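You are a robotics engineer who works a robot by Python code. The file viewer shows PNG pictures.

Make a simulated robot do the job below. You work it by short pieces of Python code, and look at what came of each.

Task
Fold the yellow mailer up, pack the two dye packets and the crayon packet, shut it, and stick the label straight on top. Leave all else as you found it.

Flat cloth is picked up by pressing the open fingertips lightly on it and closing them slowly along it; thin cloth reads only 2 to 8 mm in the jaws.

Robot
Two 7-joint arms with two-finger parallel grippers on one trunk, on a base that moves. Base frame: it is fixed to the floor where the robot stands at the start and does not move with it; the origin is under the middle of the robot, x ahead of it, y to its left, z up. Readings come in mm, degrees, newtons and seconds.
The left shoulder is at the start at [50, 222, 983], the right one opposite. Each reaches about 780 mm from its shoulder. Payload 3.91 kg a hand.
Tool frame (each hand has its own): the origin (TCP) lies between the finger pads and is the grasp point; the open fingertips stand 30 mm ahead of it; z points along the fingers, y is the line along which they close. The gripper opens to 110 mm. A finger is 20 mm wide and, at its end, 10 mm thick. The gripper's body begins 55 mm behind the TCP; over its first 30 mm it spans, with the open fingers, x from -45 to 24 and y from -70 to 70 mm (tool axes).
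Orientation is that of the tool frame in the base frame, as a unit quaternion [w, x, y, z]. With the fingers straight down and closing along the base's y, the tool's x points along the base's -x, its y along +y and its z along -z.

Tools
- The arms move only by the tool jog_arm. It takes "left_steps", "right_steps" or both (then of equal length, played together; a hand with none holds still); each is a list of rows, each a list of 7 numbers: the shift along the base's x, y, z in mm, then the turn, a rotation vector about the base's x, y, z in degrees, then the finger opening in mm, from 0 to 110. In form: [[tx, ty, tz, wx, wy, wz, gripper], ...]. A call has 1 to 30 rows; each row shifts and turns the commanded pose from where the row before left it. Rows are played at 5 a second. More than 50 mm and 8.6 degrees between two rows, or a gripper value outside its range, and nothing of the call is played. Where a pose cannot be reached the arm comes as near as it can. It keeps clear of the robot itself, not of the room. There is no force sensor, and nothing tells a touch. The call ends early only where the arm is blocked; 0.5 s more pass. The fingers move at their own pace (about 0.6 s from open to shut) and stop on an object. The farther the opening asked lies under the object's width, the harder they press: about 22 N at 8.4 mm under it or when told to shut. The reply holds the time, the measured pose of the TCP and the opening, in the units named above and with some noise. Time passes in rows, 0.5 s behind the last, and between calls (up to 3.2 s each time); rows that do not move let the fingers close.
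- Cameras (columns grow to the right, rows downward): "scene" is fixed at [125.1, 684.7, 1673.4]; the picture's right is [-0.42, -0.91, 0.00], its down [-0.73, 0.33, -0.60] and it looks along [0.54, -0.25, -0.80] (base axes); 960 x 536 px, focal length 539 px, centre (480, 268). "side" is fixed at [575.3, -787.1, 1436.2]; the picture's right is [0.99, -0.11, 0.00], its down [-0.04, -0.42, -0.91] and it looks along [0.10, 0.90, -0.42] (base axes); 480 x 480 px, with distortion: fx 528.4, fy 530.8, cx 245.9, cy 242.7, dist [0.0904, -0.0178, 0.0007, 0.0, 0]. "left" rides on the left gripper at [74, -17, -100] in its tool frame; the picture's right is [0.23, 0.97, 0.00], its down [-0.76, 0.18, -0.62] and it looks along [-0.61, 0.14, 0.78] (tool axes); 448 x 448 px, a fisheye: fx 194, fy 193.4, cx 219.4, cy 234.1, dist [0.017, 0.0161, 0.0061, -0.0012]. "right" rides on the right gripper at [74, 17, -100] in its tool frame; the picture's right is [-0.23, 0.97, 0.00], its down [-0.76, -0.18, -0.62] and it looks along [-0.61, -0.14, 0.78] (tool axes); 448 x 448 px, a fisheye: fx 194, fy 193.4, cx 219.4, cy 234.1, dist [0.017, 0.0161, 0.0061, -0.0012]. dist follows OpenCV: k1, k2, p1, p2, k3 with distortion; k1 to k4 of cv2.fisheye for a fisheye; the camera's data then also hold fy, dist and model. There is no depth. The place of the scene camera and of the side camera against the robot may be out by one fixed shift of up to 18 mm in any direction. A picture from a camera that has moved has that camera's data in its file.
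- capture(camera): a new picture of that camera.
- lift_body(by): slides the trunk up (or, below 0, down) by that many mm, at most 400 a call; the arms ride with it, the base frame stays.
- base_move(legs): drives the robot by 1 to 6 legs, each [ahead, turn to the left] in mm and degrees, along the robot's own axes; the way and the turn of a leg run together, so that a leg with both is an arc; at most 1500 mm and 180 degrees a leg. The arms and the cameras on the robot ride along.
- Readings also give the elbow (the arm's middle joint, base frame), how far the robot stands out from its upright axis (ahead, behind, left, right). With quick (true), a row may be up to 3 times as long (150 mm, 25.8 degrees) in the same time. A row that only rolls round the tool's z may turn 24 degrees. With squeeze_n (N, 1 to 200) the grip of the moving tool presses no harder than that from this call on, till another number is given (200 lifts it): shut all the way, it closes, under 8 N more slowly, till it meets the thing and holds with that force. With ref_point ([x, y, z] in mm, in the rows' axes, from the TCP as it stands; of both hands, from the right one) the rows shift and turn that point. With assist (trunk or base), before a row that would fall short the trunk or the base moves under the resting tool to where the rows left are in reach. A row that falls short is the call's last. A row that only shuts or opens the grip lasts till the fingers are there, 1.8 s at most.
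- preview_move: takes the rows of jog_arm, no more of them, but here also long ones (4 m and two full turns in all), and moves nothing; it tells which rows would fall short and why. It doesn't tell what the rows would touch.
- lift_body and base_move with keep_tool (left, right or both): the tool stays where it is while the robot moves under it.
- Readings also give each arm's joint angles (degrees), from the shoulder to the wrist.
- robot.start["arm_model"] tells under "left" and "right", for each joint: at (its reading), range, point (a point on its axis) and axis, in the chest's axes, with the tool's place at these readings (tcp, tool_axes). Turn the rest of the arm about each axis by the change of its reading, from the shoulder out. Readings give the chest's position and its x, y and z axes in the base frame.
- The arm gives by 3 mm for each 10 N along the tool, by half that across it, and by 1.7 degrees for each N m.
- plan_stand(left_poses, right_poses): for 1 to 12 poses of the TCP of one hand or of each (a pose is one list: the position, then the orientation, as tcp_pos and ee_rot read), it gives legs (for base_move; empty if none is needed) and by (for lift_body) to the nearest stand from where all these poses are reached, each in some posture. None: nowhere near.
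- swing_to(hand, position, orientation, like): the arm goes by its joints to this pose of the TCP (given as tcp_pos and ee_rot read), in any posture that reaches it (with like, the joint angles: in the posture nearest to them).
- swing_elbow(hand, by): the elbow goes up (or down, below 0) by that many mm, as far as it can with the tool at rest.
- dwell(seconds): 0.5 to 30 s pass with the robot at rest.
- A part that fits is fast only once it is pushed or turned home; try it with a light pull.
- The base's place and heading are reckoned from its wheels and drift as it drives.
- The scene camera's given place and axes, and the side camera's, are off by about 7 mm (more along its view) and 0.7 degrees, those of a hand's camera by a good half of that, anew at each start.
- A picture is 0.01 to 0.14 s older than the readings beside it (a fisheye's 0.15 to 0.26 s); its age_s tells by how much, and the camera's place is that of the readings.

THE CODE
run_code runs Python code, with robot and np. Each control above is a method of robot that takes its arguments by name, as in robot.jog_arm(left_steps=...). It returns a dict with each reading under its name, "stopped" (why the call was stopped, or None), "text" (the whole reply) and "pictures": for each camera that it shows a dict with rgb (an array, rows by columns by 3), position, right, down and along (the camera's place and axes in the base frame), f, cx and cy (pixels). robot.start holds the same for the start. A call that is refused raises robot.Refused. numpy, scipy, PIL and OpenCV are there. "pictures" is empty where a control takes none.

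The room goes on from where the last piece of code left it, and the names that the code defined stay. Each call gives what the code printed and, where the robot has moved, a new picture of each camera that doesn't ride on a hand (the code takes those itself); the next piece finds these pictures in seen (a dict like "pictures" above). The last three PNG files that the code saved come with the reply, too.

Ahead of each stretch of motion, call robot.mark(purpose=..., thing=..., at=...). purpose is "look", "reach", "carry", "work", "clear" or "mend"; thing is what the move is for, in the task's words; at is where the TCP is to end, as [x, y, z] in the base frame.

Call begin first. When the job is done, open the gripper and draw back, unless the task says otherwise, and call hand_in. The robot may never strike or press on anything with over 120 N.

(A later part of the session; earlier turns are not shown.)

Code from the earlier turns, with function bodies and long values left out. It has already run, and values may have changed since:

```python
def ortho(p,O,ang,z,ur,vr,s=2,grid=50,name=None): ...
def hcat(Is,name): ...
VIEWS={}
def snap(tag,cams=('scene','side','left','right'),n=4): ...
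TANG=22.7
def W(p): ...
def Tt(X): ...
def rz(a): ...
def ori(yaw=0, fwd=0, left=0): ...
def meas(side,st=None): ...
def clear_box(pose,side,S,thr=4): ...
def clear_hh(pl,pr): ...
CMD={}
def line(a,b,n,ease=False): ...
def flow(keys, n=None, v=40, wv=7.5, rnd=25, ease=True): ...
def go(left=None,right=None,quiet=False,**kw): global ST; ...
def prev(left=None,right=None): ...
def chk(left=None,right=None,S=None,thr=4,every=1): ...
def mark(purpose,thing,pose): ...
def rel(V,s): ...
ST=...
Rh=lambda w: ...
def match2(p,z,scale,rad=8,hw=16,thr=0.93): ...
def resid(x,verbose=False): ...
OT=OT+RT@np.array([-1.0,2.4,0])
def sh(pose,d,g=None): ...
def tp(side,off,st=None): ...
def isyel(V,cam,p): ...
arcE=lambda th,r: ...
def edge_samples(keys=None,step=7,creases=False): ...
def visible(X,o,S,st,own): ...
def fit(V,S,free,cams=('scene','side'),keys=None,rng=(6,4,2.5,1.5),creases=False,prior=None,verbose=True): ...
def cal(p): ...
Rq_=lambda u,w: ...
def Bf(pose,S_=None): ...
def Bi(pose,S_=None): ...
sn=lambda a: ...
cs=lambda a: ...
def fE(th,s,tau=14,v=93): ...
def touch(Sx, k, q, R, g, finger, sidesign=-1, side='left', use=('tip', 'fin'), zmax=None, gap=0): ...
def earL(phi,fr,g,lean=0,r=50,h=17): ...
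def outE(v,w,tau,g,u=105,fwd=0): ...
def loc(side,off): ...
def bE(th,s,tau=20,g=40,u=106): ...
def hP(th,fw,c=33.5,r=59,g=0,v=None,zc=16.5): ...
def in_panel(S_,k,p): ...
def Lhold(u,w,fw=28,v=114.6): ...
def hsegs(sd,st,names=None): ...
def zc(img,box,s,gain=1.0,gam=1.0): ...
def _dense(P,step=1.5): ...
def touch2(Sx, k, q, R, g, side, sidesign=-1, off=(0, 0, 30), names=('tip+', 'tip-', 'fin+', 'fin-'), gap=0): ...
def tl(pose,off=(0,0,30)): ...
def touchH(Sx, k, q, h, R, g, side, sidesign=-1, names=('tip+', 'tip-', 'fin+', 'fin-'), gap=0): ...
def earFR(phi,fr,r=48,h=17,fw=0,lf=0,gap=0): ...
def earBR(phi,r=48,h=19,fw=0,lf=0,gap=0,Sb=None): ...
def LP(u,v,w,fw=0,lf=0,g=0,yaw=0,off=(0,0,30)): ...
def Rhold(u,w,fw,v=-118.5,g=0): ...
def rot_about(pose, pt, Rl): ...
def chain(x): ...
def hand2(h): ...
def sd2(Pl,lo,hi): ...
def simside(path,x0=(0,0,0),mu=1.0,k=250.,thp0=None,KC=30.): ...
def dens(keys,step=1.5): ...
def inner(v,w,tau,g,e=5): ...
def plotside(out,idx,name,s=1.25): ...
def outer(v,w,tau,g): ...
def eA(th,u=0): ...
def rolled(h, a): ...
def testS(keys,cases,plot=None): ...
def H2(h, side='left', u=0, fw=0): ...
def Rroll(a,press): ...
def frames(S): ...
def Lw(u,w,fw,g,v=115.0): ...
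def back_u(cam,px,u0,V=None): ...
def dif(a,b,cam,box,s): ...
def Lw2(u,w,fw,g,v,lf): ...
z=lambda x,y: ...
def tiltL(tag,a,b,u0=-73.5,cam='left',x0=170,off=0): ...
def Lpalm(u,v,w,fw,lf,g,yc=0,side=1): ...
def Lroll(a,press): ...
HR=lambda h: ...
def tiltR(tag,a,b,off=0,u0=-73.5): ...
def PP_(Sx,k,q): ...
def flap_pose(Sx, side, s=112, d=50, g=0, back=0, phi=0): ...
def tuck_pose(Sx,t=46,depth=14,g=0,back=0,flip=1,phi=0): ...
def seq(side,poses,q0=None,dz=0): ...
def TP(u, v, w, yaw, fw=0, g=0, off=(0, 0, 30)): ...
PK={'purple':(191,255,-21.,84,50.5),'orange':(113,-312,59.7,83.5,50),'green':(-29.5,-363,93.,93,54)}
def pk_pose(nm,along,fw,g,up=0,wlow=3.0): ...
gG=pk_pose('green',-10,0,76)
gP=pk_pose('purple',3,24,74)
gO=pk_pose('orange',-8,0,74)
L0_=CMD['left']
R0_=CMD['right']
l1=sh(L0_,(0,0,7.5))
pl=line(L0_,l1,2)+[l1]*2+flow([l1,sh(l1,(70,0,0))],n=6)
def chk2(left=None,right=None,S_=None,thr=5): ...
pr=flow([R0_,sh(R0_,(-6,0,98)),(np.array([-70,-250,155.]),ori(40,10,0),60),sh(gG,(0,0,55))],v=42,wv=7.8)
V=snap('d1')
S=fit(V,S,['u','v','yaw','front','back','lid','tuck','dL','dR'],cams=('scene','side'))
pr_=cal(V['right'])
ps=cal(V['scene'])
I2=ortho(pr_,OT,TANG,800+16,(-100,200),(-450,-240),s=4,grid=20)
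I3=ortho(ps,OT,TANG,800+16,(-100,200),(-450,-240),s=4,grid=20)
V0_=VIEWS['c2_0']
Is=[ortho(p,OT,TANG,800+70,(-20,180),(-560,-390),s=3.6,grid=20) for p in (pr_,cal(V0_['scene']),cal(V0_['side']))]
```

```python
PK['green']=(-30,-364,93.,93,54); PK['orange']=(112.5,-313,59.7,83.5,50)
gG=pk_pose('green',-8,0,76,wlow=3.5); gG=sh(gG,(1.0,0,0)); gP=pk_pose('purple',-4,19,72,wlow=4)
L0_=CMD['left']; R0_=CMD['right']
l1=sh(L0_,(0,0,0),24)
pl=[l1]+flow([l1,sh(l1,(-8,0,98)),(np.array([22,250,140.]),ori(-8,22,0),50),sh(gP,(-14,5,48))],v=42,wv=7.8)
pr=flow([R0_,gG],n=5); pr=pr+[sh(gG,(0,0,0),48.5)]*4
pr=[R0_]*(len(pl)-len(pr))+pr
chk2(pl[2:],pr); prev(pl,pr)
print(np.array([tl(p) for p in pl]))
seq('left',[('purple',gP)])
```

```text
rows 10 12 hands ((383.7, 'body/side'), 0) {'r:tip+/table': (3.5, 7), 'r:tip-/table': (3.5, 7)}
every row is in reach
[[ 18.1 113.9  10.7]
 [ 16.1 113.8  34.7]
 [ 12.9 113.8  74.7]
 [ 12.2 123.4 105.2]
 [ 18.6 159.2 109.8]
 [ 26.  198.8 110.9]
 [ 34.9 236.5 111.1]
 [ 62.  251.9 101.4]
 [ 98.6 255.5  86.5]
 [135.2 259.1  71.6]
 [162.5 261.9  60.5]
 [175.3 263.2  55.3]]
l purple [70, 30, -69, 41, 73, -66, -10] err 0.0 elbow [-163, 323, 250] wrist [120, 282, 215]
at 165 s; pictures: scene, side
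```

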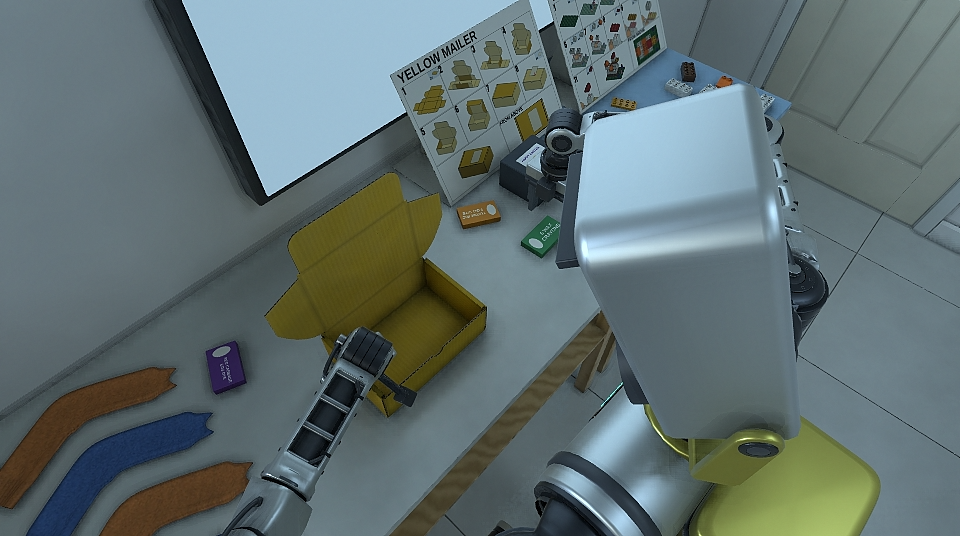

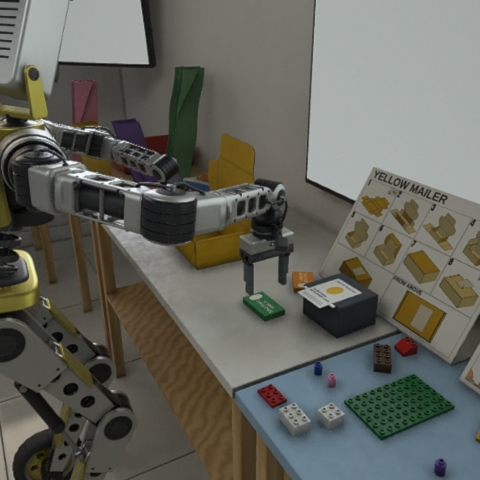

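```python
pl=[l1,l1]+pl
pr=flow([R0_,gG],n=6)+[sh(gG,(0,0,0),48.5)]*3
mark('reach','crayon packet and purple dye packet',gG)
go(pl,pr)
V=snap('d2')
pl_=cal(V['left'])
I1=ortho(pl_,OT,TANG,800+16,(130,290),(170,330),s=5,grid=20)
hcat([I1,zc(V['left']['rgb'],(0,0,448,448),1.8,1.3)],'a3.png')
hcat([zc(V['right']['rgb'],(0,0,448,448),2,1.3),zc(V['scene']['rgb'],(300,230,510,430),4.4,1.8)],'b3.png')
```

```text
["left joints allow a turn about the tool's z of: [170.0, -180.0]", "right joints allow a turn about the tool's z of: [230.0, -100.0]"]
t 168.7 chest [-482.  -16.  332.]
left tcp [161.7 264.8  84. ] err [-2.4 -0.2  0.4] rot err [-0.3 -0.1 -0.1] g 72.5 q [76, 38, -75, 54, 78, -69, -3] elb [-176.  357.  275.]
right tcp [ -31.  -374.2   32.5] err [-2.4 -2.2 -1. ] rot err [ 0.2 -0.   0. ] g 54.6 q [80, 58, -96, 89, 85, -75, -64] elb [-284. -491.  299.]
at 169 s; pictures: scene, side, a3.png, b3.png
```

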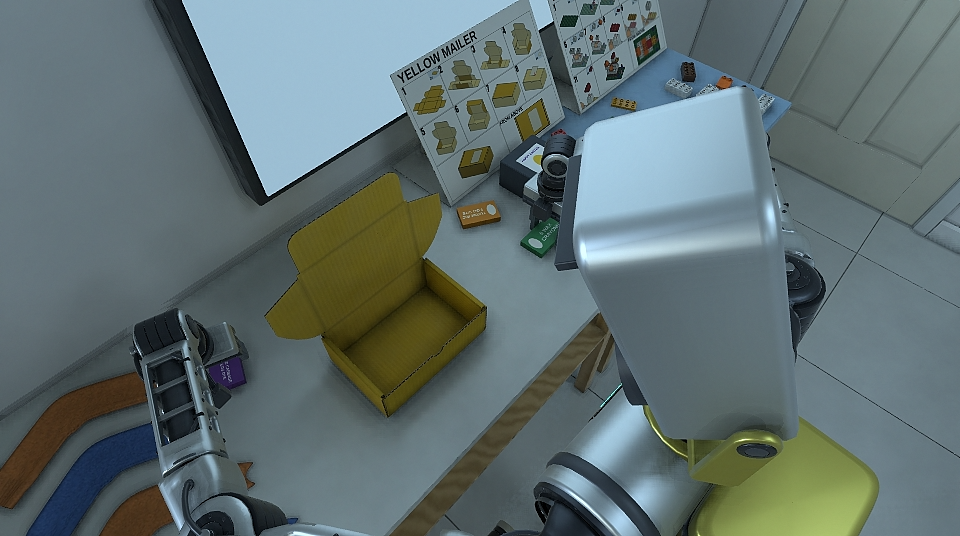

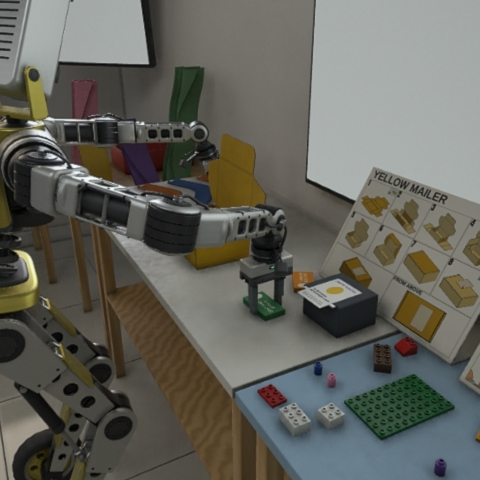

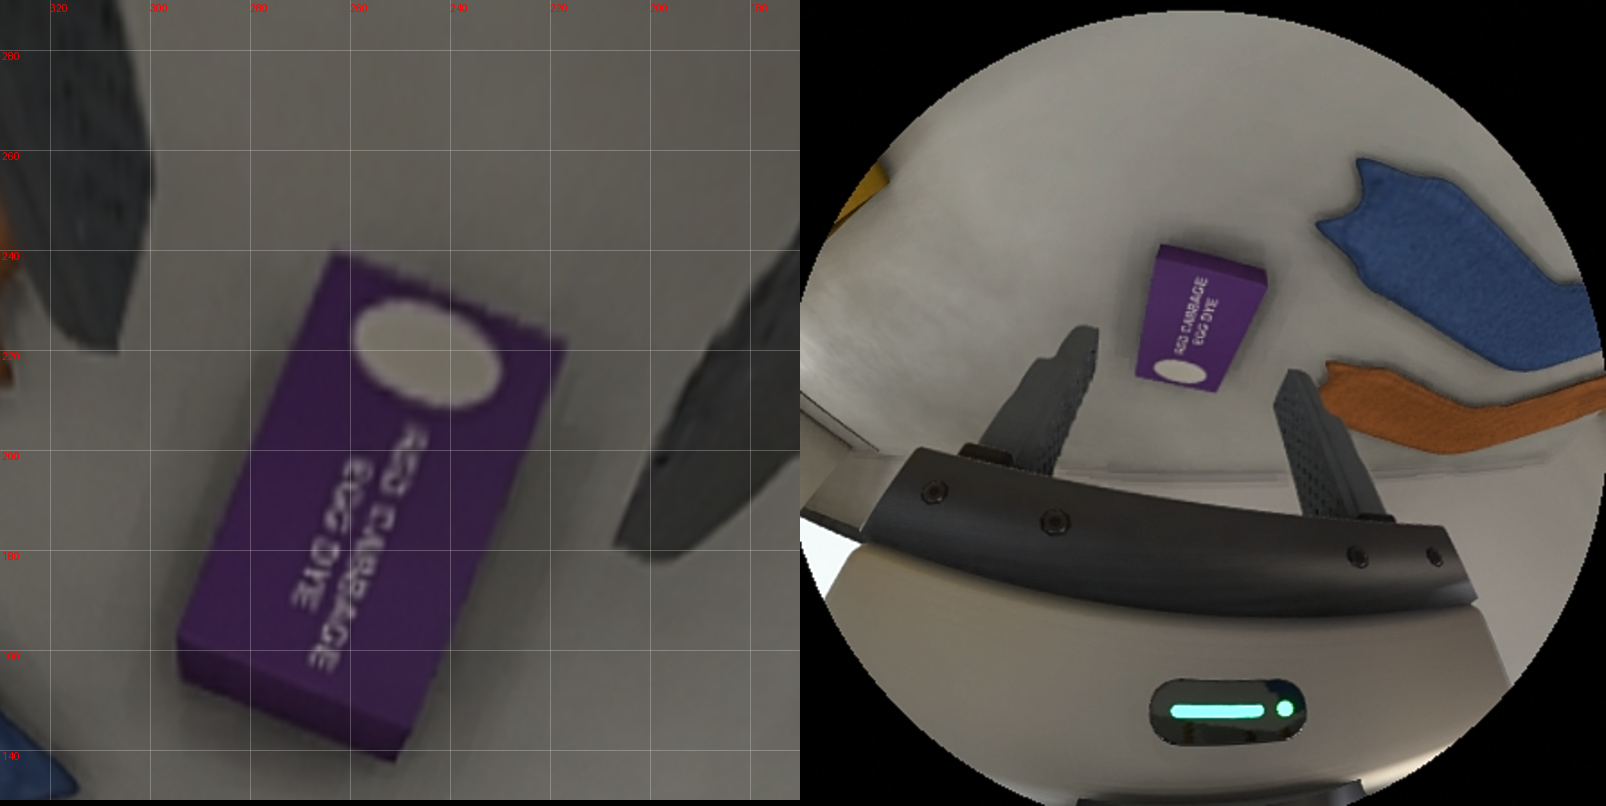

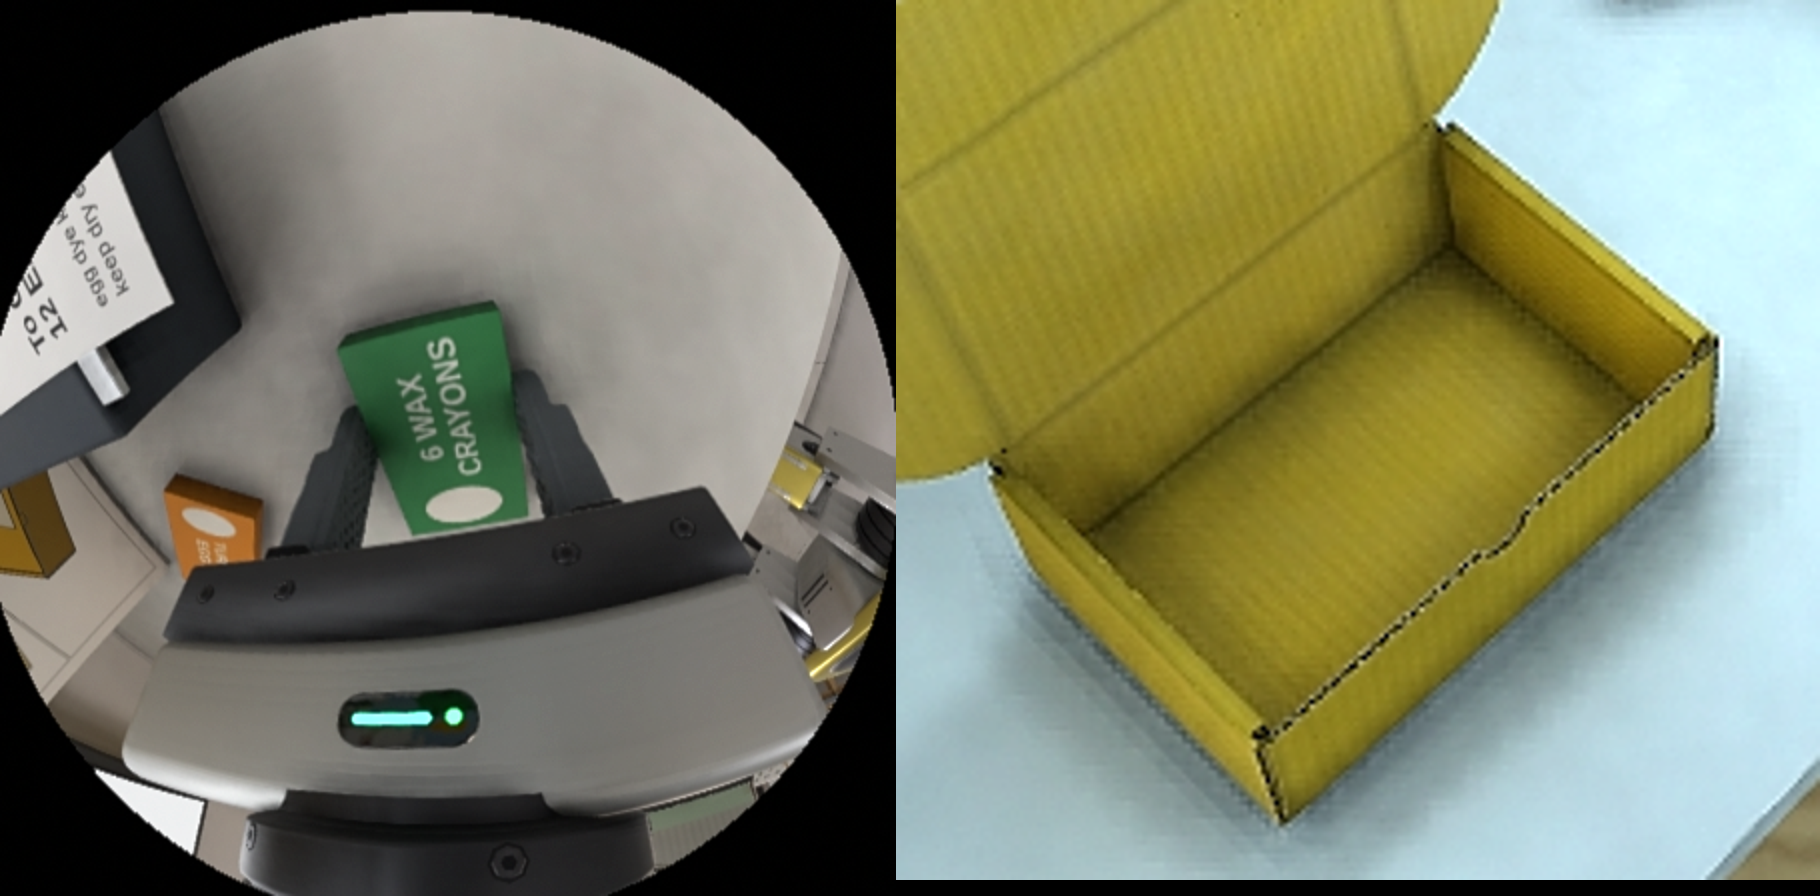

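```python
S=fit(V,S,['u','v','yaw','front','back','lid','tuck','dL','dR'],cams=('scene','side'))
CMD['right']=sh(CMD['right'],(-2.0,-2.2,-0.3)); CMD['left']=sh(CMD['left'],(-2.0,0.4,0))
L0_=CMD['left']; R0_=CMD['right']
plG=Bf((np.array([10,-61,36.6]),ori(0,0,0),48.5))
pr=flow([R0_,(np.array([-32,-360,95.]),R0_[1],48.5),(np.array([-22,-220,142.]),ori(42,0,0),48.5),sh(plG,(-3,0,106)),sh(plG,(0,0,30)),plG],v=40,wv=7.8)
gP=pk_pose('purple',-4,19,72,wlow=4)
c=sh(gP,(0,0,0),44.5)
pl=flow([L0_,gP],n=5)+[c]*4+flow([c,sh(c,(-20,4,60)),(np.array([10,255,138.]),rz(-6)@ori(0,19,0),44.5)],v=36)
chk2(pl,pr); prev(pl,pr)
print(np.array([tl(p) for p in pr]))
```

```text
{'u': -5.8, 'v': 1.5, 'yaw': -0.9, 'front': 84.4, 'back': 87.2, 'lid': -2.6, 'tuck': -0.2, 'dL': 0.9, 'dR': 0.4} n [('scene', 191), ('side', 86)] med 0.25
rows 17 18 hands ((199.8, 'body/body'), 15) {'l:tip+/table': (4.0, 4), 'l:tip-/table': (4.0, 4), 'r:tip+/base': (4.6, 17), 'r:tip-/base': (4.6, 17)}
every row is in reach
[[ -19.1 -370.8   26.1]
 [ -19.8 -360.2   59.4]
 [ -19.1 -341.5   71.9]
 [ -17.9 -320.6   78.8]
 [ -16.8 -299.8   85.8]
 [ -15.6 -278.9   92.8]
 [ -14.5 -258.    99.8]
 [ -13.3 -237.1  106.8]
 [ -11.5 -213.9  111.6]
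 [  -8.2 -185.9  112.1]
 [  -4.7 -157.5  112.2]
 [  -1.3 -129.1  112.3]
 [   2.2 -100.7  112.5]
 [   5.6  -73.1  111.6]
 [   7.9  -61.1   89.2]
 [   9.4  -61.    50.3]
 [  10.   -61.    20.7]
 [  10.   -61.     6.6]]
at 169 s; pictures: scene, side
```

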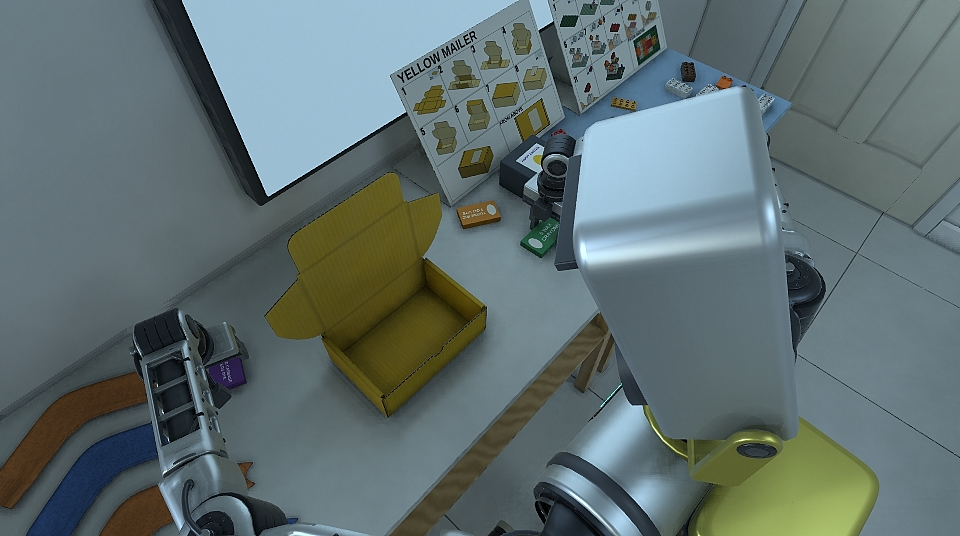

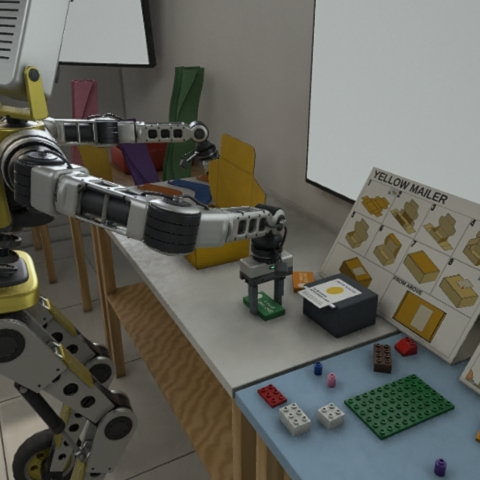

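```python
pr=pr[:-1]+[sh(plG,(0,0,4)),plG]
mark('carry','crayon packet',plG)
go(pl,pr)
V=snap('d3')
hcat([zc(V['left']['rgb'],(0,0,448,448),2,1.3),zc(V['right']['rgb'],(0,0,448,448),2,1.3)],'a4.png')
I=ortho(cal(V['right']),OT,TANG,800+19,(-100,100),(-130,130),s=4,grid=20); I.save('b4.png')
```

```text
["left joints allow a turn about the tool's z of: [210.0, -130.0]", "right joints allow a turn about the tool's z of: [110.0, -230.0]"]
t 172.8 chest [-482.  -16.  332.]
left tcp [ 12.7 253.9 137. ] err [ 2.7 -1.1 -1. ] rot err [-0.  -0.2 -0. ] g 50.6 q [75, 63, -74, 108, 72, -80, 41] elb [-264.  455.  298.]
right tcp [  4.5 -56.3  35.4] err [ 1.3  3.3 -1.2] rot err [-0.1  0.   0.3] g 54.6 q [82, 11, -98, 73, 85, -78, 61] elb [-152. -295.  285.]
at 173 s; pictures: scene, side, a4.png, b4.png
```

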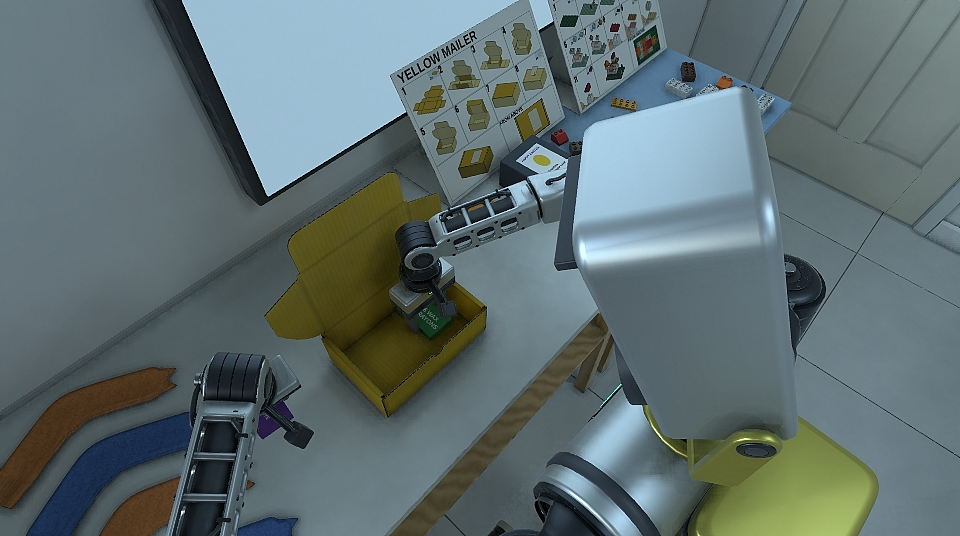

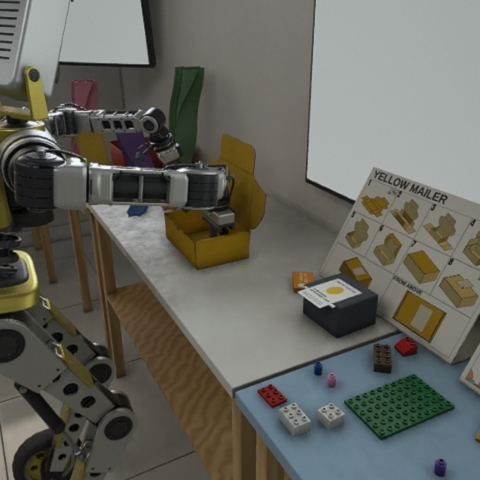

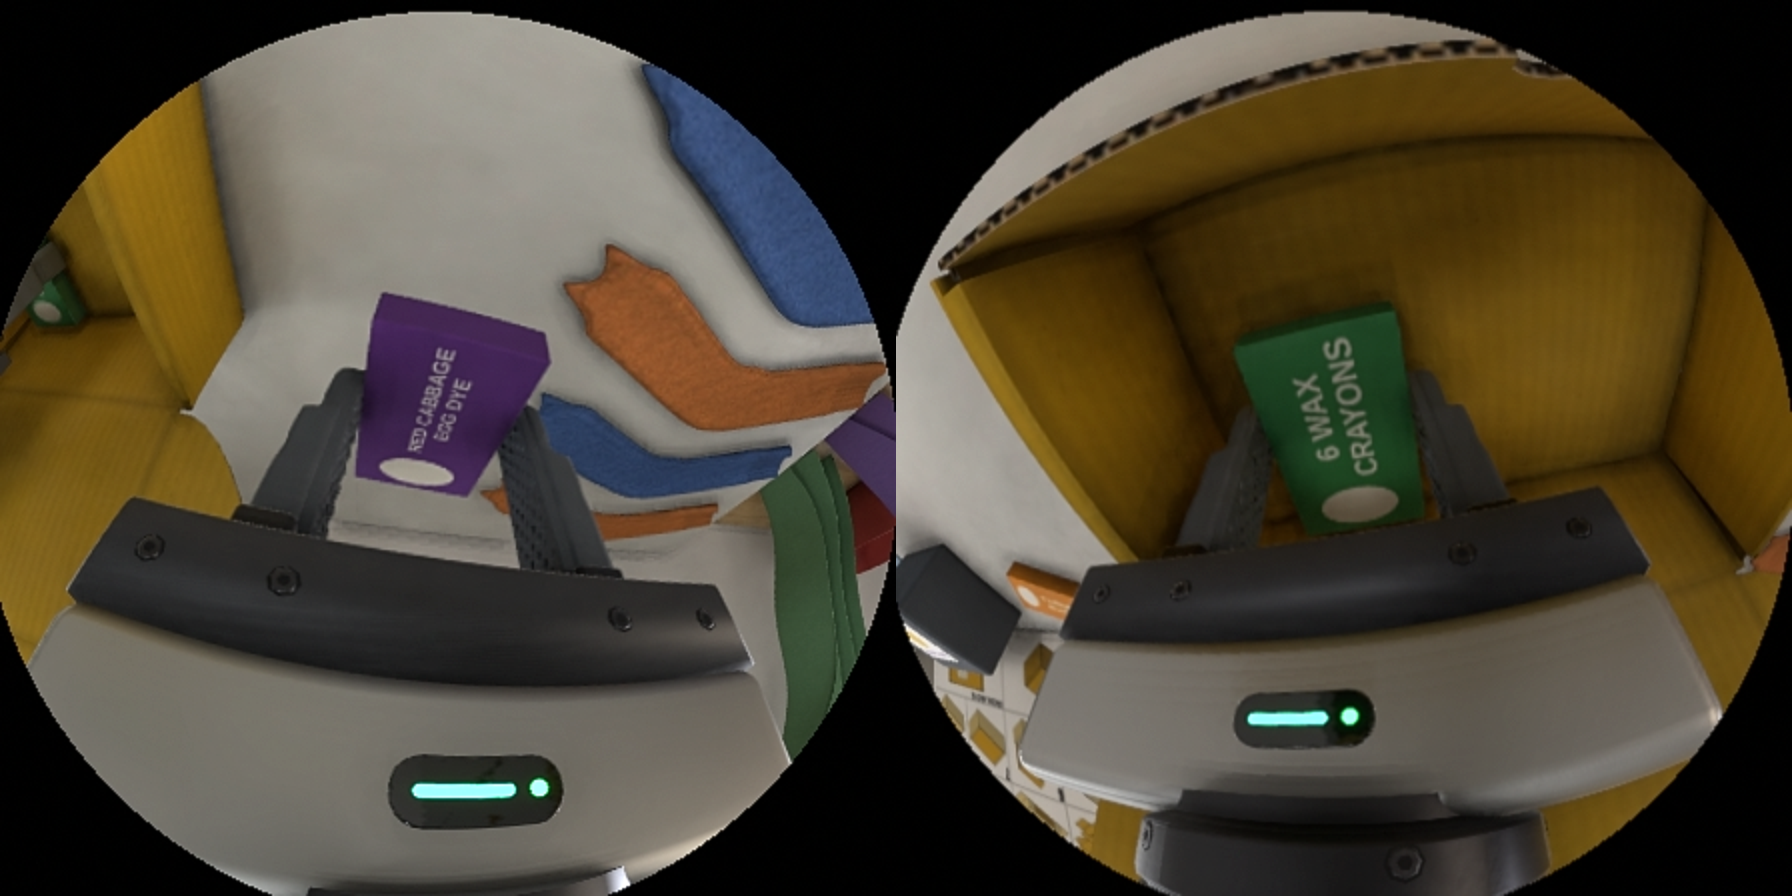

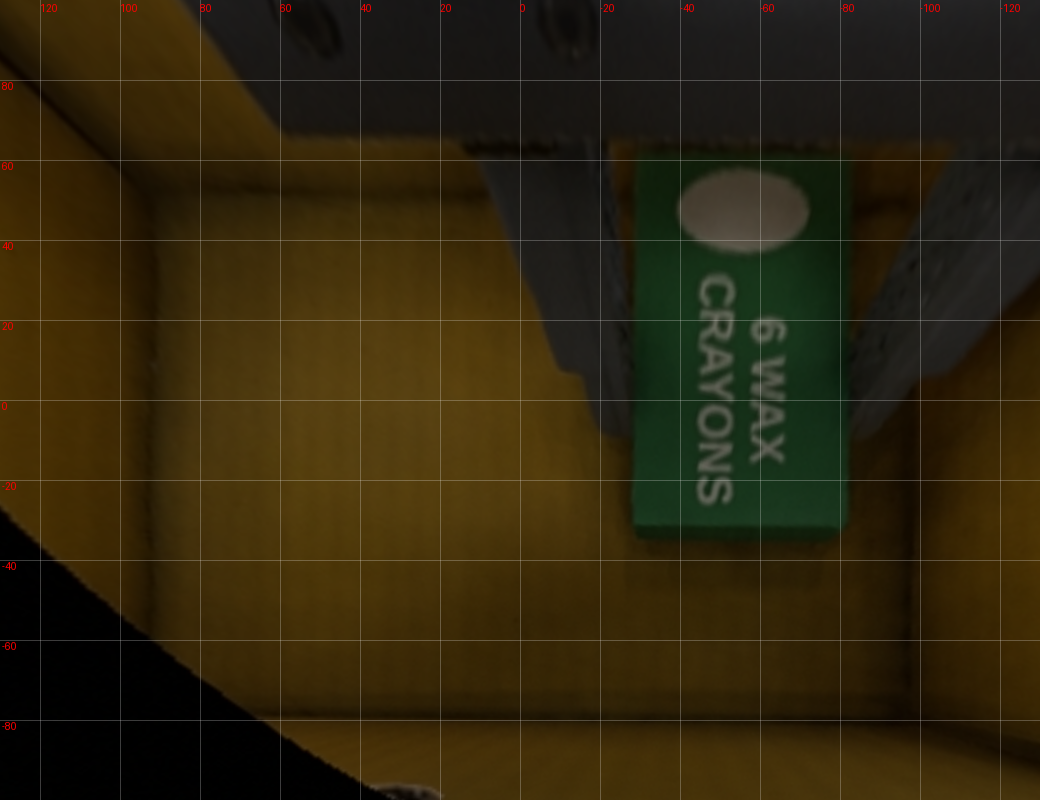

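```python
CMD['right']=sh(CMD['right'],(1.0,2.3,0)); CMD['left']=sh(CMD['left'],(2.0,-0.6,0))
L0_=CMD['left']; R0_=CMD['right']
r1=sh(R0_,(0,0,0),63)
gO=pk_pose('orange',-14,0,72,wlow=3.5)
pr=[r1]*3+flow([r1,sh(r1,(-3,0,102)),(np.array([-5,-235,138.]),ori(28,0,0),72),sh(gO,(-6,-3,48))],v=44,wv=7.8)
plP=Bf(TP(21,61,11.6,0,19,44.5))
pl=flow([L0_,(np.array([-2,170,138.]),L0_[1],44.5),sh(plP,(-6,0,97)),sh(plP,(0,0,25)),plP],v=36)
pl=[L0_]*5+pl[:-1]+[sh(plP,(0,0,4)),plP]
chk2(pl,pr); prev(pl,pr)
print(np.array([tl(p) for p in pl[4:]])); print(np.array([tl(p) for p in pr]))
```

```text
rows 16 15 hands ((187.4, 'body/body'), 5) {'l:body/oL': (4.2, 15), 'l:body/bL': (3.1, 15), 'l:body/iL': (3.1, 15), 'r:tip+/base': (4.6, 0), 'r:tip-/base': (4.6, 0)}
every row is in reach
[[ 23.4 252.3 109.6]
 [ 20.4 232.4 109.6]
 [ 15.5 199.4 109.6]
 [ 11.9 166.3 109.6]
 [ 12.1 133.1 109.3]
 [ 13.5 100.  109. ]
 [ 14.9  70.6 105. ]
 [ 17.3  60.9  81.4]
 [ 19.9  61.   48.1]
 [ 21.   61.   23.2]
 [ 21.   61.   15.6]
 [ 21.   61.   11.6]]
[[  11.   -58.7    6.6]
 [  11.   -58.7    6.6]
 [  11.   -58.7    6.6]
 [  10.2  -58.7   32.2]
 [   9.   -58.7   74.9]
 [   7.8  -70.5  105.9]
 [   7.  -110.7  108.4]
 [   6.2 -153.6  108.3]
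 [   5.5 -196.5  108.1]
 [   9.5 -235.5  105.5]
 [  31.9 -259.9   93.5]
 [  57.3 -281.8   80. ]
 [  82.7 -303.7   66.4]
 [ 101.8 -320.2   56.2]
 [ 110.7 -327.8   51.5]]
at 173 s; pictures: scene, side
```

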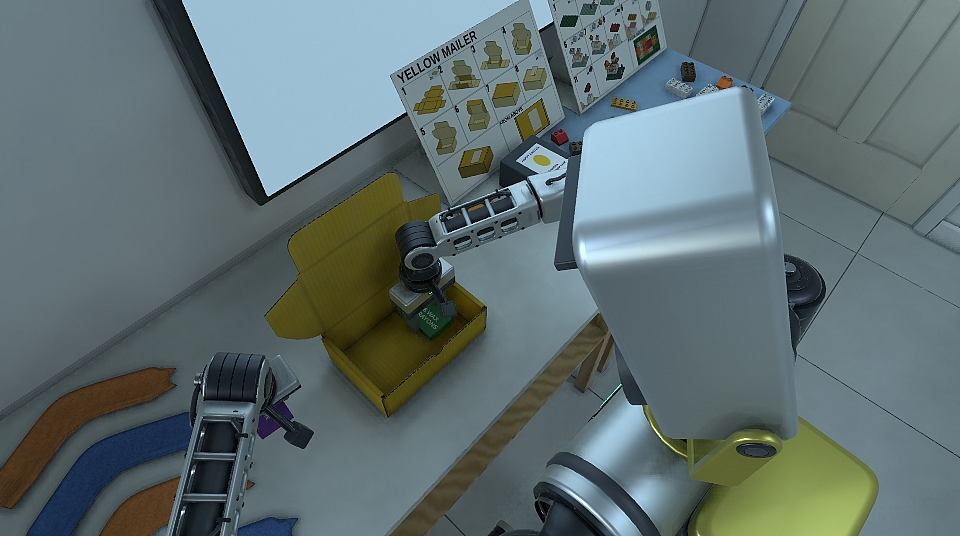

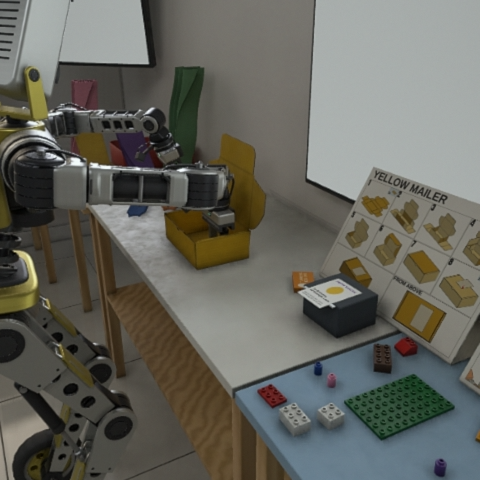

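```python
pr=[r1]*3+flow([r1,sh(r1,(-3,0,102)),(np.array([-5,-235,138.]),ori(28,0,0),72),sh(gO,(-3,-1,50)),gO],v=44,wv=7.8)
pr=pr[:-1]+[sh(gO,(0,0,4)),gO]+[sh(gO,(0,0,0),44.5)]*3
print(np.array([Tt(W(p[0])) for p in pr[8:]]).round(0).tolist())
mark('carry','purple dye packet',plP)
go(pl,pr)
V=snap('d4')
hcat([zc(V['left']['rgb'],(0,0,448,448),2,1.5),zc(V['right']['rgb'],(0,0,448,448),2,1.3)],'a5.png')
I=ortho(cal(V['left']),OT,TANG,800+19,(-100,100),(-130,130),s=4,grid=20); zc(np.array(I),(0,0,1040,800),1,2).save('b5.png')
```

```text
[[-4.0, -199.0, 138.0], [1.0, -237.0, 135.0], [25.0, -261.0, 123.0], [52.0, -283.0, 109.0], [78.0, -305.0, 96.0], [100.0, -323.0, 78.0], [105.0, -325.0, 49.0], [105.0, -325.0, 38.0], [105.0, -325.0, 34.0], [105.0, -325.0, 34.0], [105.0, -325.0, 34.0], [105.0, -325.0, 34.0]]
["left joints allow a turn about the tool's z of: [260.0, -150.0]", "right joints allow a turn about the tool's z of: [220.0, -120.0]"]
t 178.3 chest [-482.  -16.  336.]
left tcp [ 7.9 63.9 38.8] err [ 1.4  1.6 -1.2] rot err [-0.1 -0.4 -0.2] g 50.6 q [69, 31, -85, 100, 53, -80, 71] elb [-172.  330.  239.]
right tcp [ 106.6 -327.5   31.7] err [ 1.1 -2.4 -1.8] rot err [0.  0.3 0.1] g 51.0 q [79, 25, -91, 37, 88, -79, -49] elb [-173. -360.  281.]
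at 178 s; pictures: scene, side, a5.png, b5.png
```

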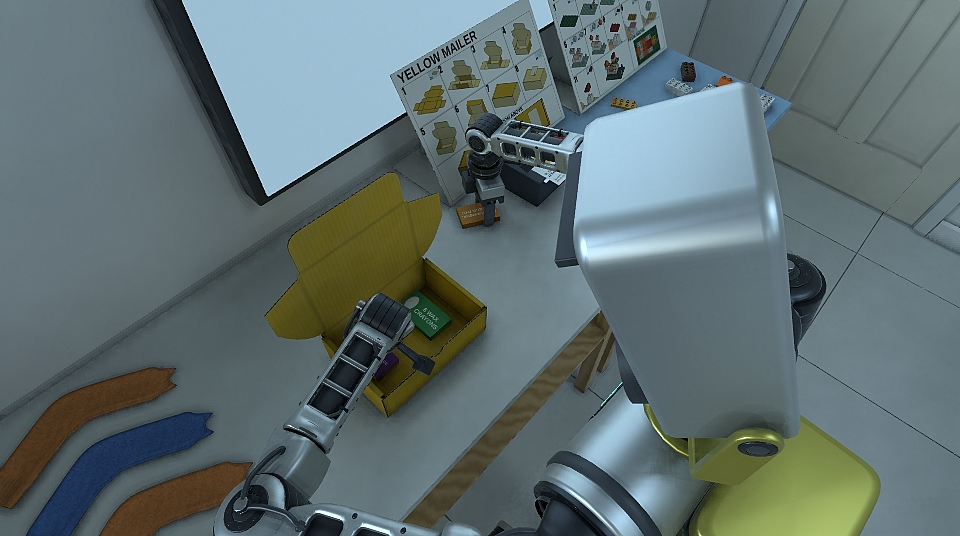

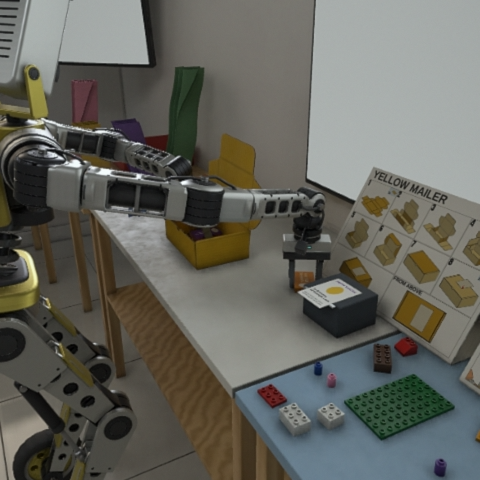

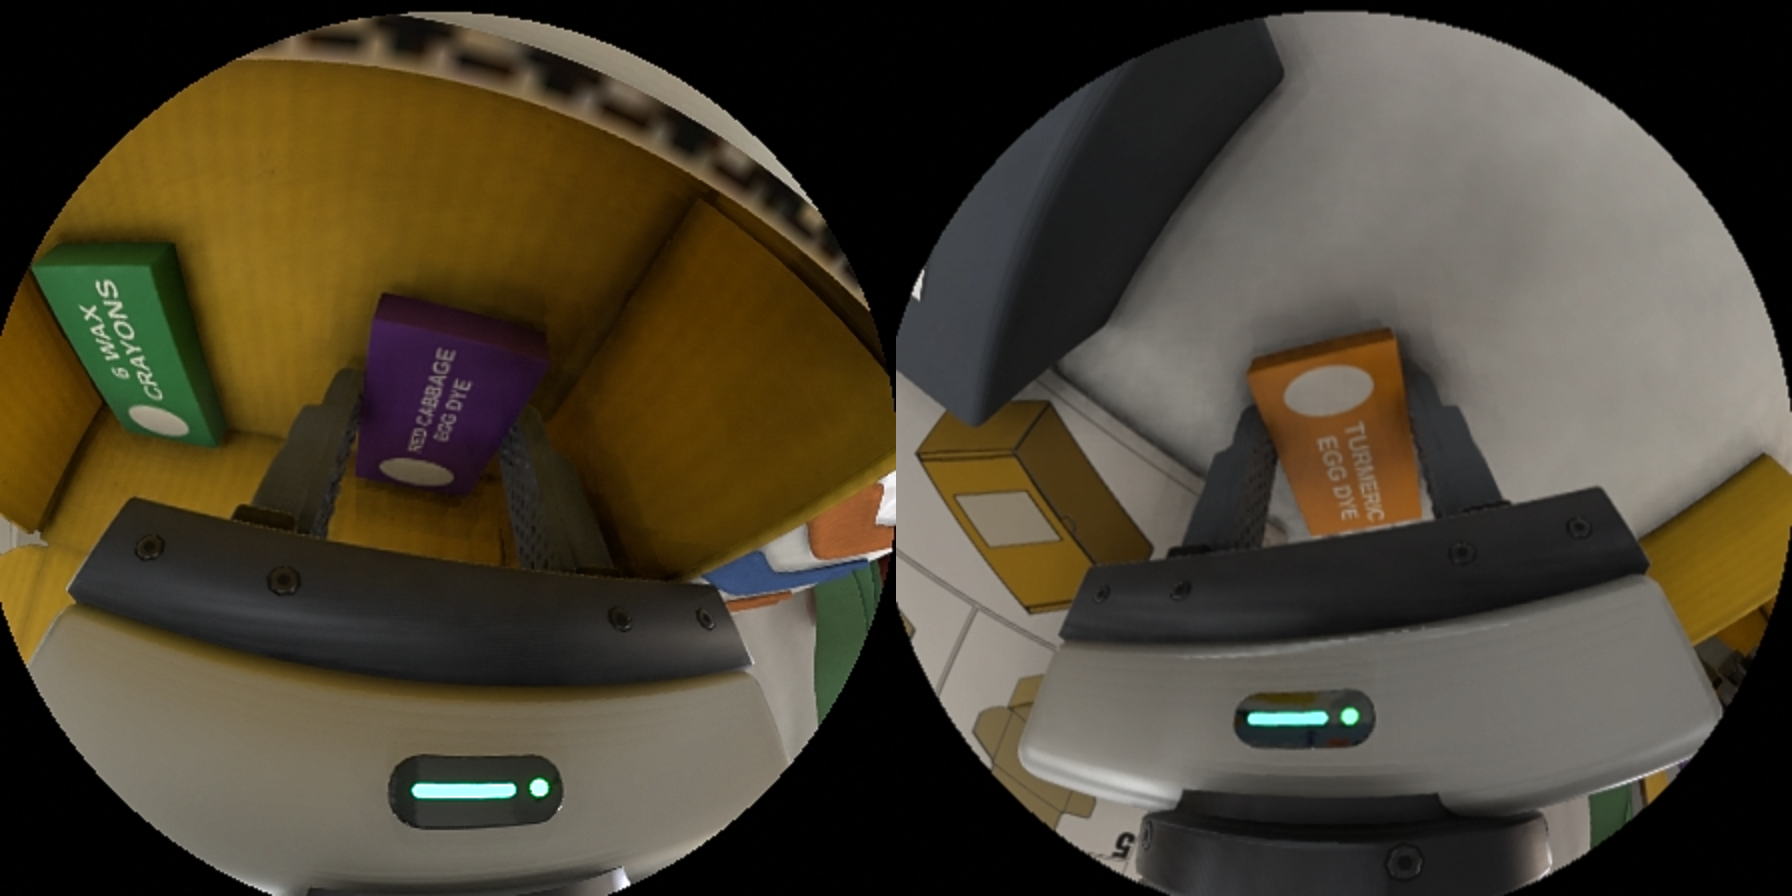

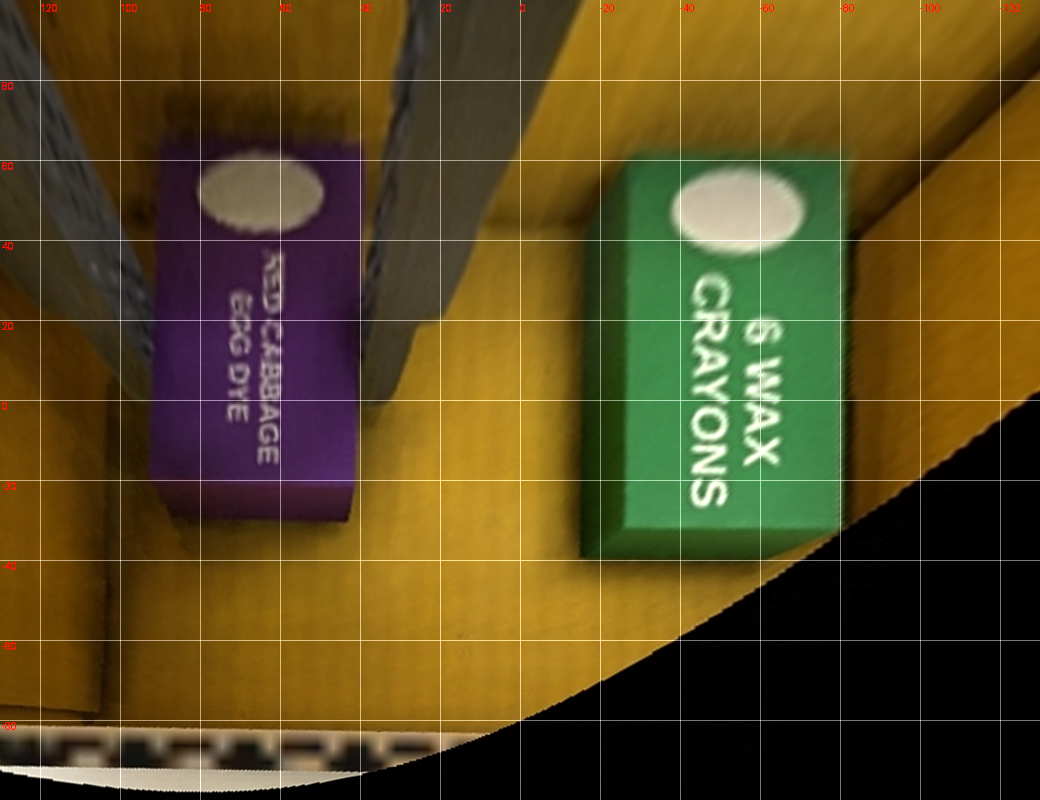

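```python
def lid_top(Sx,s,v,fw,g,gap=0,yaw=0,side='left'):
    # fingertips on the lid's outer face, tool leaning fw forward
    R=rz(Sx['yaw'])@ori(yaw,fw,0); Rk,tk=frames(Sx)['lid']; n=-Rk[:,2]
    X=Rk@np.array([154.3+s,v,0])+tk+n*(1.35+gap)
    cor=[np.array([x,y,30.]) for x in(-10,10) for y in(-g/2-10,g/2+10)]
    low=min((R@c-R@np.array([0,0,30.]))@n for c in cor)
    return (X-low*n-R@np.array([0,0,30.]),R,g)
def Se(e,**k): return dict(S,lid=180-e-S['back'],**k)
for dz in (0,70):
  print('--- dz',dz)
  for sd,k in(('left','dL'),('right','dR')):
    ps_=[('pre',flap_pose(S,sd,108,48,phi=8,back=45)),('flap0',flap_pose(S,sd,108,48,phi=8)),('flap50',flap_pose(dict(S,**{k:50}),sd,108,48,phi=8)),('flap96',flap_pose(dict(S,**{k:96}),sd,108,48,phi=8)),('lid70',flap_pose(Se(70,**{k:95}),sd,108,48,phi=8)),('lid37',flap_pose(Se(37,**{k:91}),sd,108,48,phi=8)),('back',flap_pose(Se(37,**{k:91}),sd,108,48,phi=8,back=35))]
    if sd=='right':
        ps_+=[('t0',tuck_pose(Se(37),flip=-1)),('t50',tuck_pose(Se(37,tuck=50),flip=-1)),('t98',tuck_pose(Se(37,tuck=98),flip=-1)),('t98b',tuck_pose(Se(23,tuck=98),flip=-1))]
    else:
        ps_+=[('top37',lid_top(Se(37),95,30,0,60)),('top0',lid_top(Se(0),110,30,0,60))]
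    seq(sd,ps_,dz=dz)
```

```text
--- dz 0
l pre [96, 26, -75, 51, 93, -107, -59] err 0.0 elbow [-143, 303, 369] wrist [111, 192, 448]
l flap0 [91, 28, -76, 57, 92, -103, -57] err 0.0 elbow [-145, 313, 345] wrist [107, 186, 404]
l flap50 [90, 35, -76, 79, 90, -100, 6] err 0.0 elbow [-161, 346, 340] wrist [48, 159, 409]
l flap96 [91, 29, -77, 82, 86, -102, 59] err 0.0 elbow [-148, 319, 346] wrist [29, 101, 411]
l lid70 [84, 43, -79, 119, 62, -93, 80] err 0.0 elbow [-183, 380, 316] wrist [-109, 104, 359]
l lid37 [67, 47, -100, 138, -1, -93, 99] err 0.0 elbow [-214, 398, 249] wrist [-231, 112, 213]
l back [24, 39, -58, 144, -15, -96, 65] err 5.1 elbow [-307, 371, 119] wrist [-262, 112, 230]
l top37 [70, 15, -56, 84, 66, -115, 60] err 0.0 elbow [-142, 253, 248] wrist [3, 31, 362]
l top0 [61, 19, -59, 95, 63, -111, 65] err 0.0 elbow [-163, 273, 206] wrist [-35, 32, 301]
r pre [99, 13, -83, 42, 99, -103, -59] err 0.0 elbow [-154, -302, 385] wrist [106, -193, 448]
r flap0 [95, 16, -84, 48, 98, -99, -56] err 0.0 elbow [-154, -314, 362] wrist [102, -187, 404]
r flap50 [96, 23, -85, 72, 96, -94, 8] err 0.0 elbow [-167, -352, 367] wrist [43, -158, 409]
r flap96 [101, 17, -93, 73, 98, -92, 61] err 0.0 elbow [-160, -319, 392] wrist [26, -99, 411]
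r lid70 [99, 29, -95, 112, 69, -83, 89] err 0.0 elbow [-180, -378, 376] wrist [-112, -98, 359]
r lid37 [84, 27, -114, 131, 10, -97, 113] err 0.0 elbow [-176, -370, 299] wrist [-235, -101, 213]
r back [84, 26, -113, 138, 12, -104, 114] err 0.0 elbow [-174, -365, 300] wrist [-266, -101, 230]
r t0 [110, 44, -147, 105, -135, -57, 161] err 0.0 elbow [-238, -449, 397] wrist [-87, -305, 197]
r t50 [97, 49, -136, 103, -145, -53, 112] err 0.0 elbow [-245, -464, 348] wrist [-95, -305, 159]
r t98 [85, 48, -124, 94, -153, -54, 70] err 0.0 elbow [-241, -458, 307] wrist [-73, -305, 129]
r t98b [78, 47, -121, 91, -155, -55, 53] err 0.0 elbow [-242, -455, 280] wrist [-81, -305, 93]
--- dz 70
l pre [86, 27, -71, 56, 87, -103, -59] err 0.0 elbow [-145, 312, 393] wrist [111, 192, 448]
l flap0 [81, 28, -72, 59, 86, -98, -58] err 0.0 elbow [-149, 316, 370] wrist [107, 186, 404]
l flap50 [78, 35, -70, 80, 81, -97, 5] err 0.0 elbow [-165, 347, 358] wrist [48, 159, 409]
l flap96 [74, 27, -64, 84, 70, -105, 57] err 0.0 elbow [-153, 312, 337] wrist [29, 101, 411]
l lid70 [62, 40, -67, 119, 46, -95, 75] err 0.0 elbow [-201, 372, 299] wrist [-109, 104, 359]
l lid37 [44, 46, -89, 129, -16, -85, 93] err 0.0 elbow [-261, 397, 247] wrist [-231, 112, 213]
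l back [43, 47, -90, 136, -18, -91, 92] err 0.0 elbow [-266, 401, 246] wrist [-262, 112, 230]
l top37 [68, 19, -66, 84, 67, -103, 60] err 0.0 elbow [-150, 269, 306] wrist [3, 31, 362]
l top0 [60, 22, -70, 92, 62, -98, 65] err 0.0 elbow [-170, 286, 271] wrist [-35, 32, 301]
r pre [92, 16, -85, 48, 97, -96, -58] err 0.0 elbow [-154, -316, 420] wrist [106, -193, 448]
r flap0 [88, 17, -86, 51, 96, -92, -57] err 0.0 elbow [-155, -320, 398] wrist [102, -187, 404]
r flap50 [89, 24, -87, 74, 91, -87, 8] err 0.0 elbow [-167, -356, 401] wrist [43, -158, 409]
r flap96 [90, 17, -89, 75, 87, -90, 62] err 0.0 elbow [-156, -323, 407] wrist [26, -99, 411]
r lid70 [84, 29, -93, 112, 55, -84, 89] err 0.0 elbow [-179, -378, 379] wrist [-112, -98, 359]
r lid37 [66, 29, -110, 123, -5, -93, 107] err 0.0 elbow [-205, -378, 289] wrist [-235, -101, 213]
r back [65, 29, -111, 129, -6, -100, 107] err 0.0 elbow [-205, -377, 287] wrist [-266, -101, 230]
r t0 [98, 40, -147, 97, -133, -61, 153] err 0.0 elbow [-214, -431, 424] wrist [-87, -305, 197]
r t50 [87, 43, -137, 93, -142, -58, 104] err 0.0 elbow [-224, -442, 378] wrist [-95, -305, 159]
r t98 [76, 41, -126, 83, -150, -60, 63] err 0.0 elbow [-225, -433, 338] wrist [-73, -305, 129]
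r t98b [69, 39, -123, 77, -152, -61, 47] err 0.0 elbow [-229, -425, 310] wrist [-81, -305, 93]
at 178 s; pictures: none, as the robot has not moved
```

```python
mark('clear','purple dye packet',sh(CMD['left'],(0,0,85)))
go([sh(CMD['left'],(0,0,0),59)],None,quiet=True)
print(ST['left_gripper_width'])
if ST['left_gripper_width']>56:
    w0={sd:meas(sd)[0].copy() for sd in('left','right')}; c0=np.array(ST['chest position'])
    r=robot.lift_body(by=85)
    ST=r
    print(r['stopped'],np.array(r['chest position'])-c0,{sd:(meas(sd)[0]-w0[sd]).round(1) for sd in w0})
    for sd in w0: CMD[sd]=sh(CMD[sd],(0,0,85)); print(sd,(meas(sd)[0]-CMD[sd][0]).round(1))
    print(r['trunk travel left (down, up)'])
```

```text
58.7
None [-0.4  0.5 80.8] {'left': array([-0.2, -0.8, 84.8]), 'right': array([ 0.5, -0.1, 84.4])}
left [ 1.3  0.7 -1.2]
right [ 1.7 -2.6 -2.4]
[-460.0, 23.0]
at 181 s; pictures: scene, side
```

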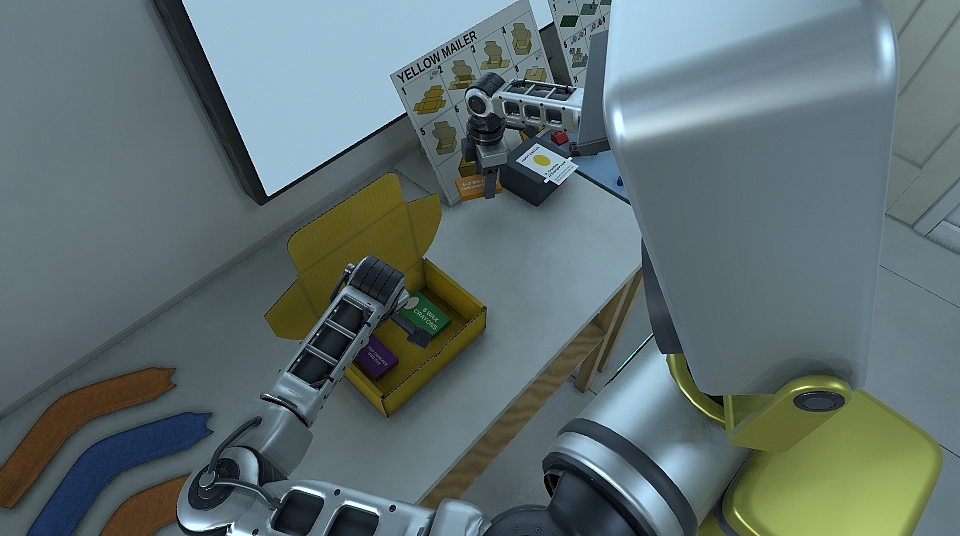

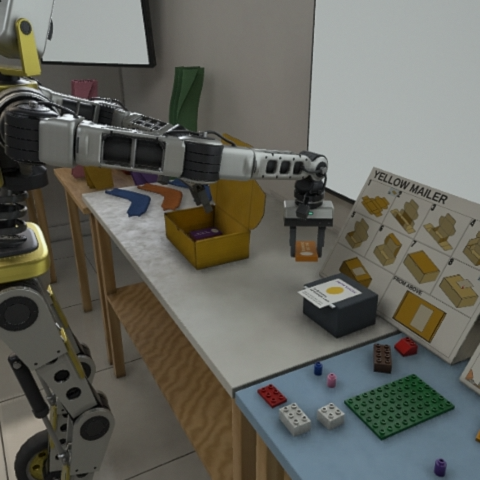

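```python
V=snap('d5')
S=fit(V,S,['u','v','yaw','back','lid','tuck','dL','dR'],cams=('scene','side'))
L0_=CMD['left']; R0_=CMD['right']
plO=(np.array([-44.5,7.5,37.0]),rz(S['yaw'])@ori(0,0,0),44.5)
pr=flow([R0_,(np.array([-5,-240,134.]),ori(36,0,0),44.5),(np.array([-40,-80,138.]),ori(4,0,0),44.5),sh(plO,(2,0,92)),sh(plO,(0,0,22))],v=42,wv=7.8)
fL=flap_pose(S,'left',108,48,g=30,phi=8); fLp=flap_pose(S,'left',108,48,g=30,phi=8,back=44)
pl=flow([L0_,(np.array([-5,130,190.]),ori(-30,12,0),50),(np.array([25,172,262.]),ori(-68,4,-4),36),fLp,fL],v=40,wv=7.8)
chk2(pl,pr,thr=10); prev(pl,pr)
print(np.array([tl(p) for p in pl]))
```

```text
{'u': -5.9, 'v': 2.2, 'yaw': -1.1, 'back': 87.0, 'lid': -3.0, 'tuck': 1.6, 'dL': 0.8, 'dR': 1.2} n [('scene', 166), ('side', 104)] med 0.29
rows 15 13 hands ((80.6, 'side/wrist'), 10) {}
every row is in reach
[[ 18.5  70.3 106.1]
 [ 14.4  86.8 121.8]
 [ 10.4 103.5 137.6]
 [  6.6 120.1 153.4]
 [  7.3 132.  168.1]
 [ 12.2 139.6 181.8]
 [ 17.  147.3 195.5]
 [ 21.7 155.1 209.2]
 [ 26.5 163.  222.9]
 [ 37.  167.2 231.2]
 [ 56.5 165.6 231.2]
 [ 76.7 163.7 230.5]
 [ 91.9 161.3 222.5]
 [ 92.4 157.8 199.7]
 [ 91.  156.  186.7]]
at 181 s; pictures: scene, side
```

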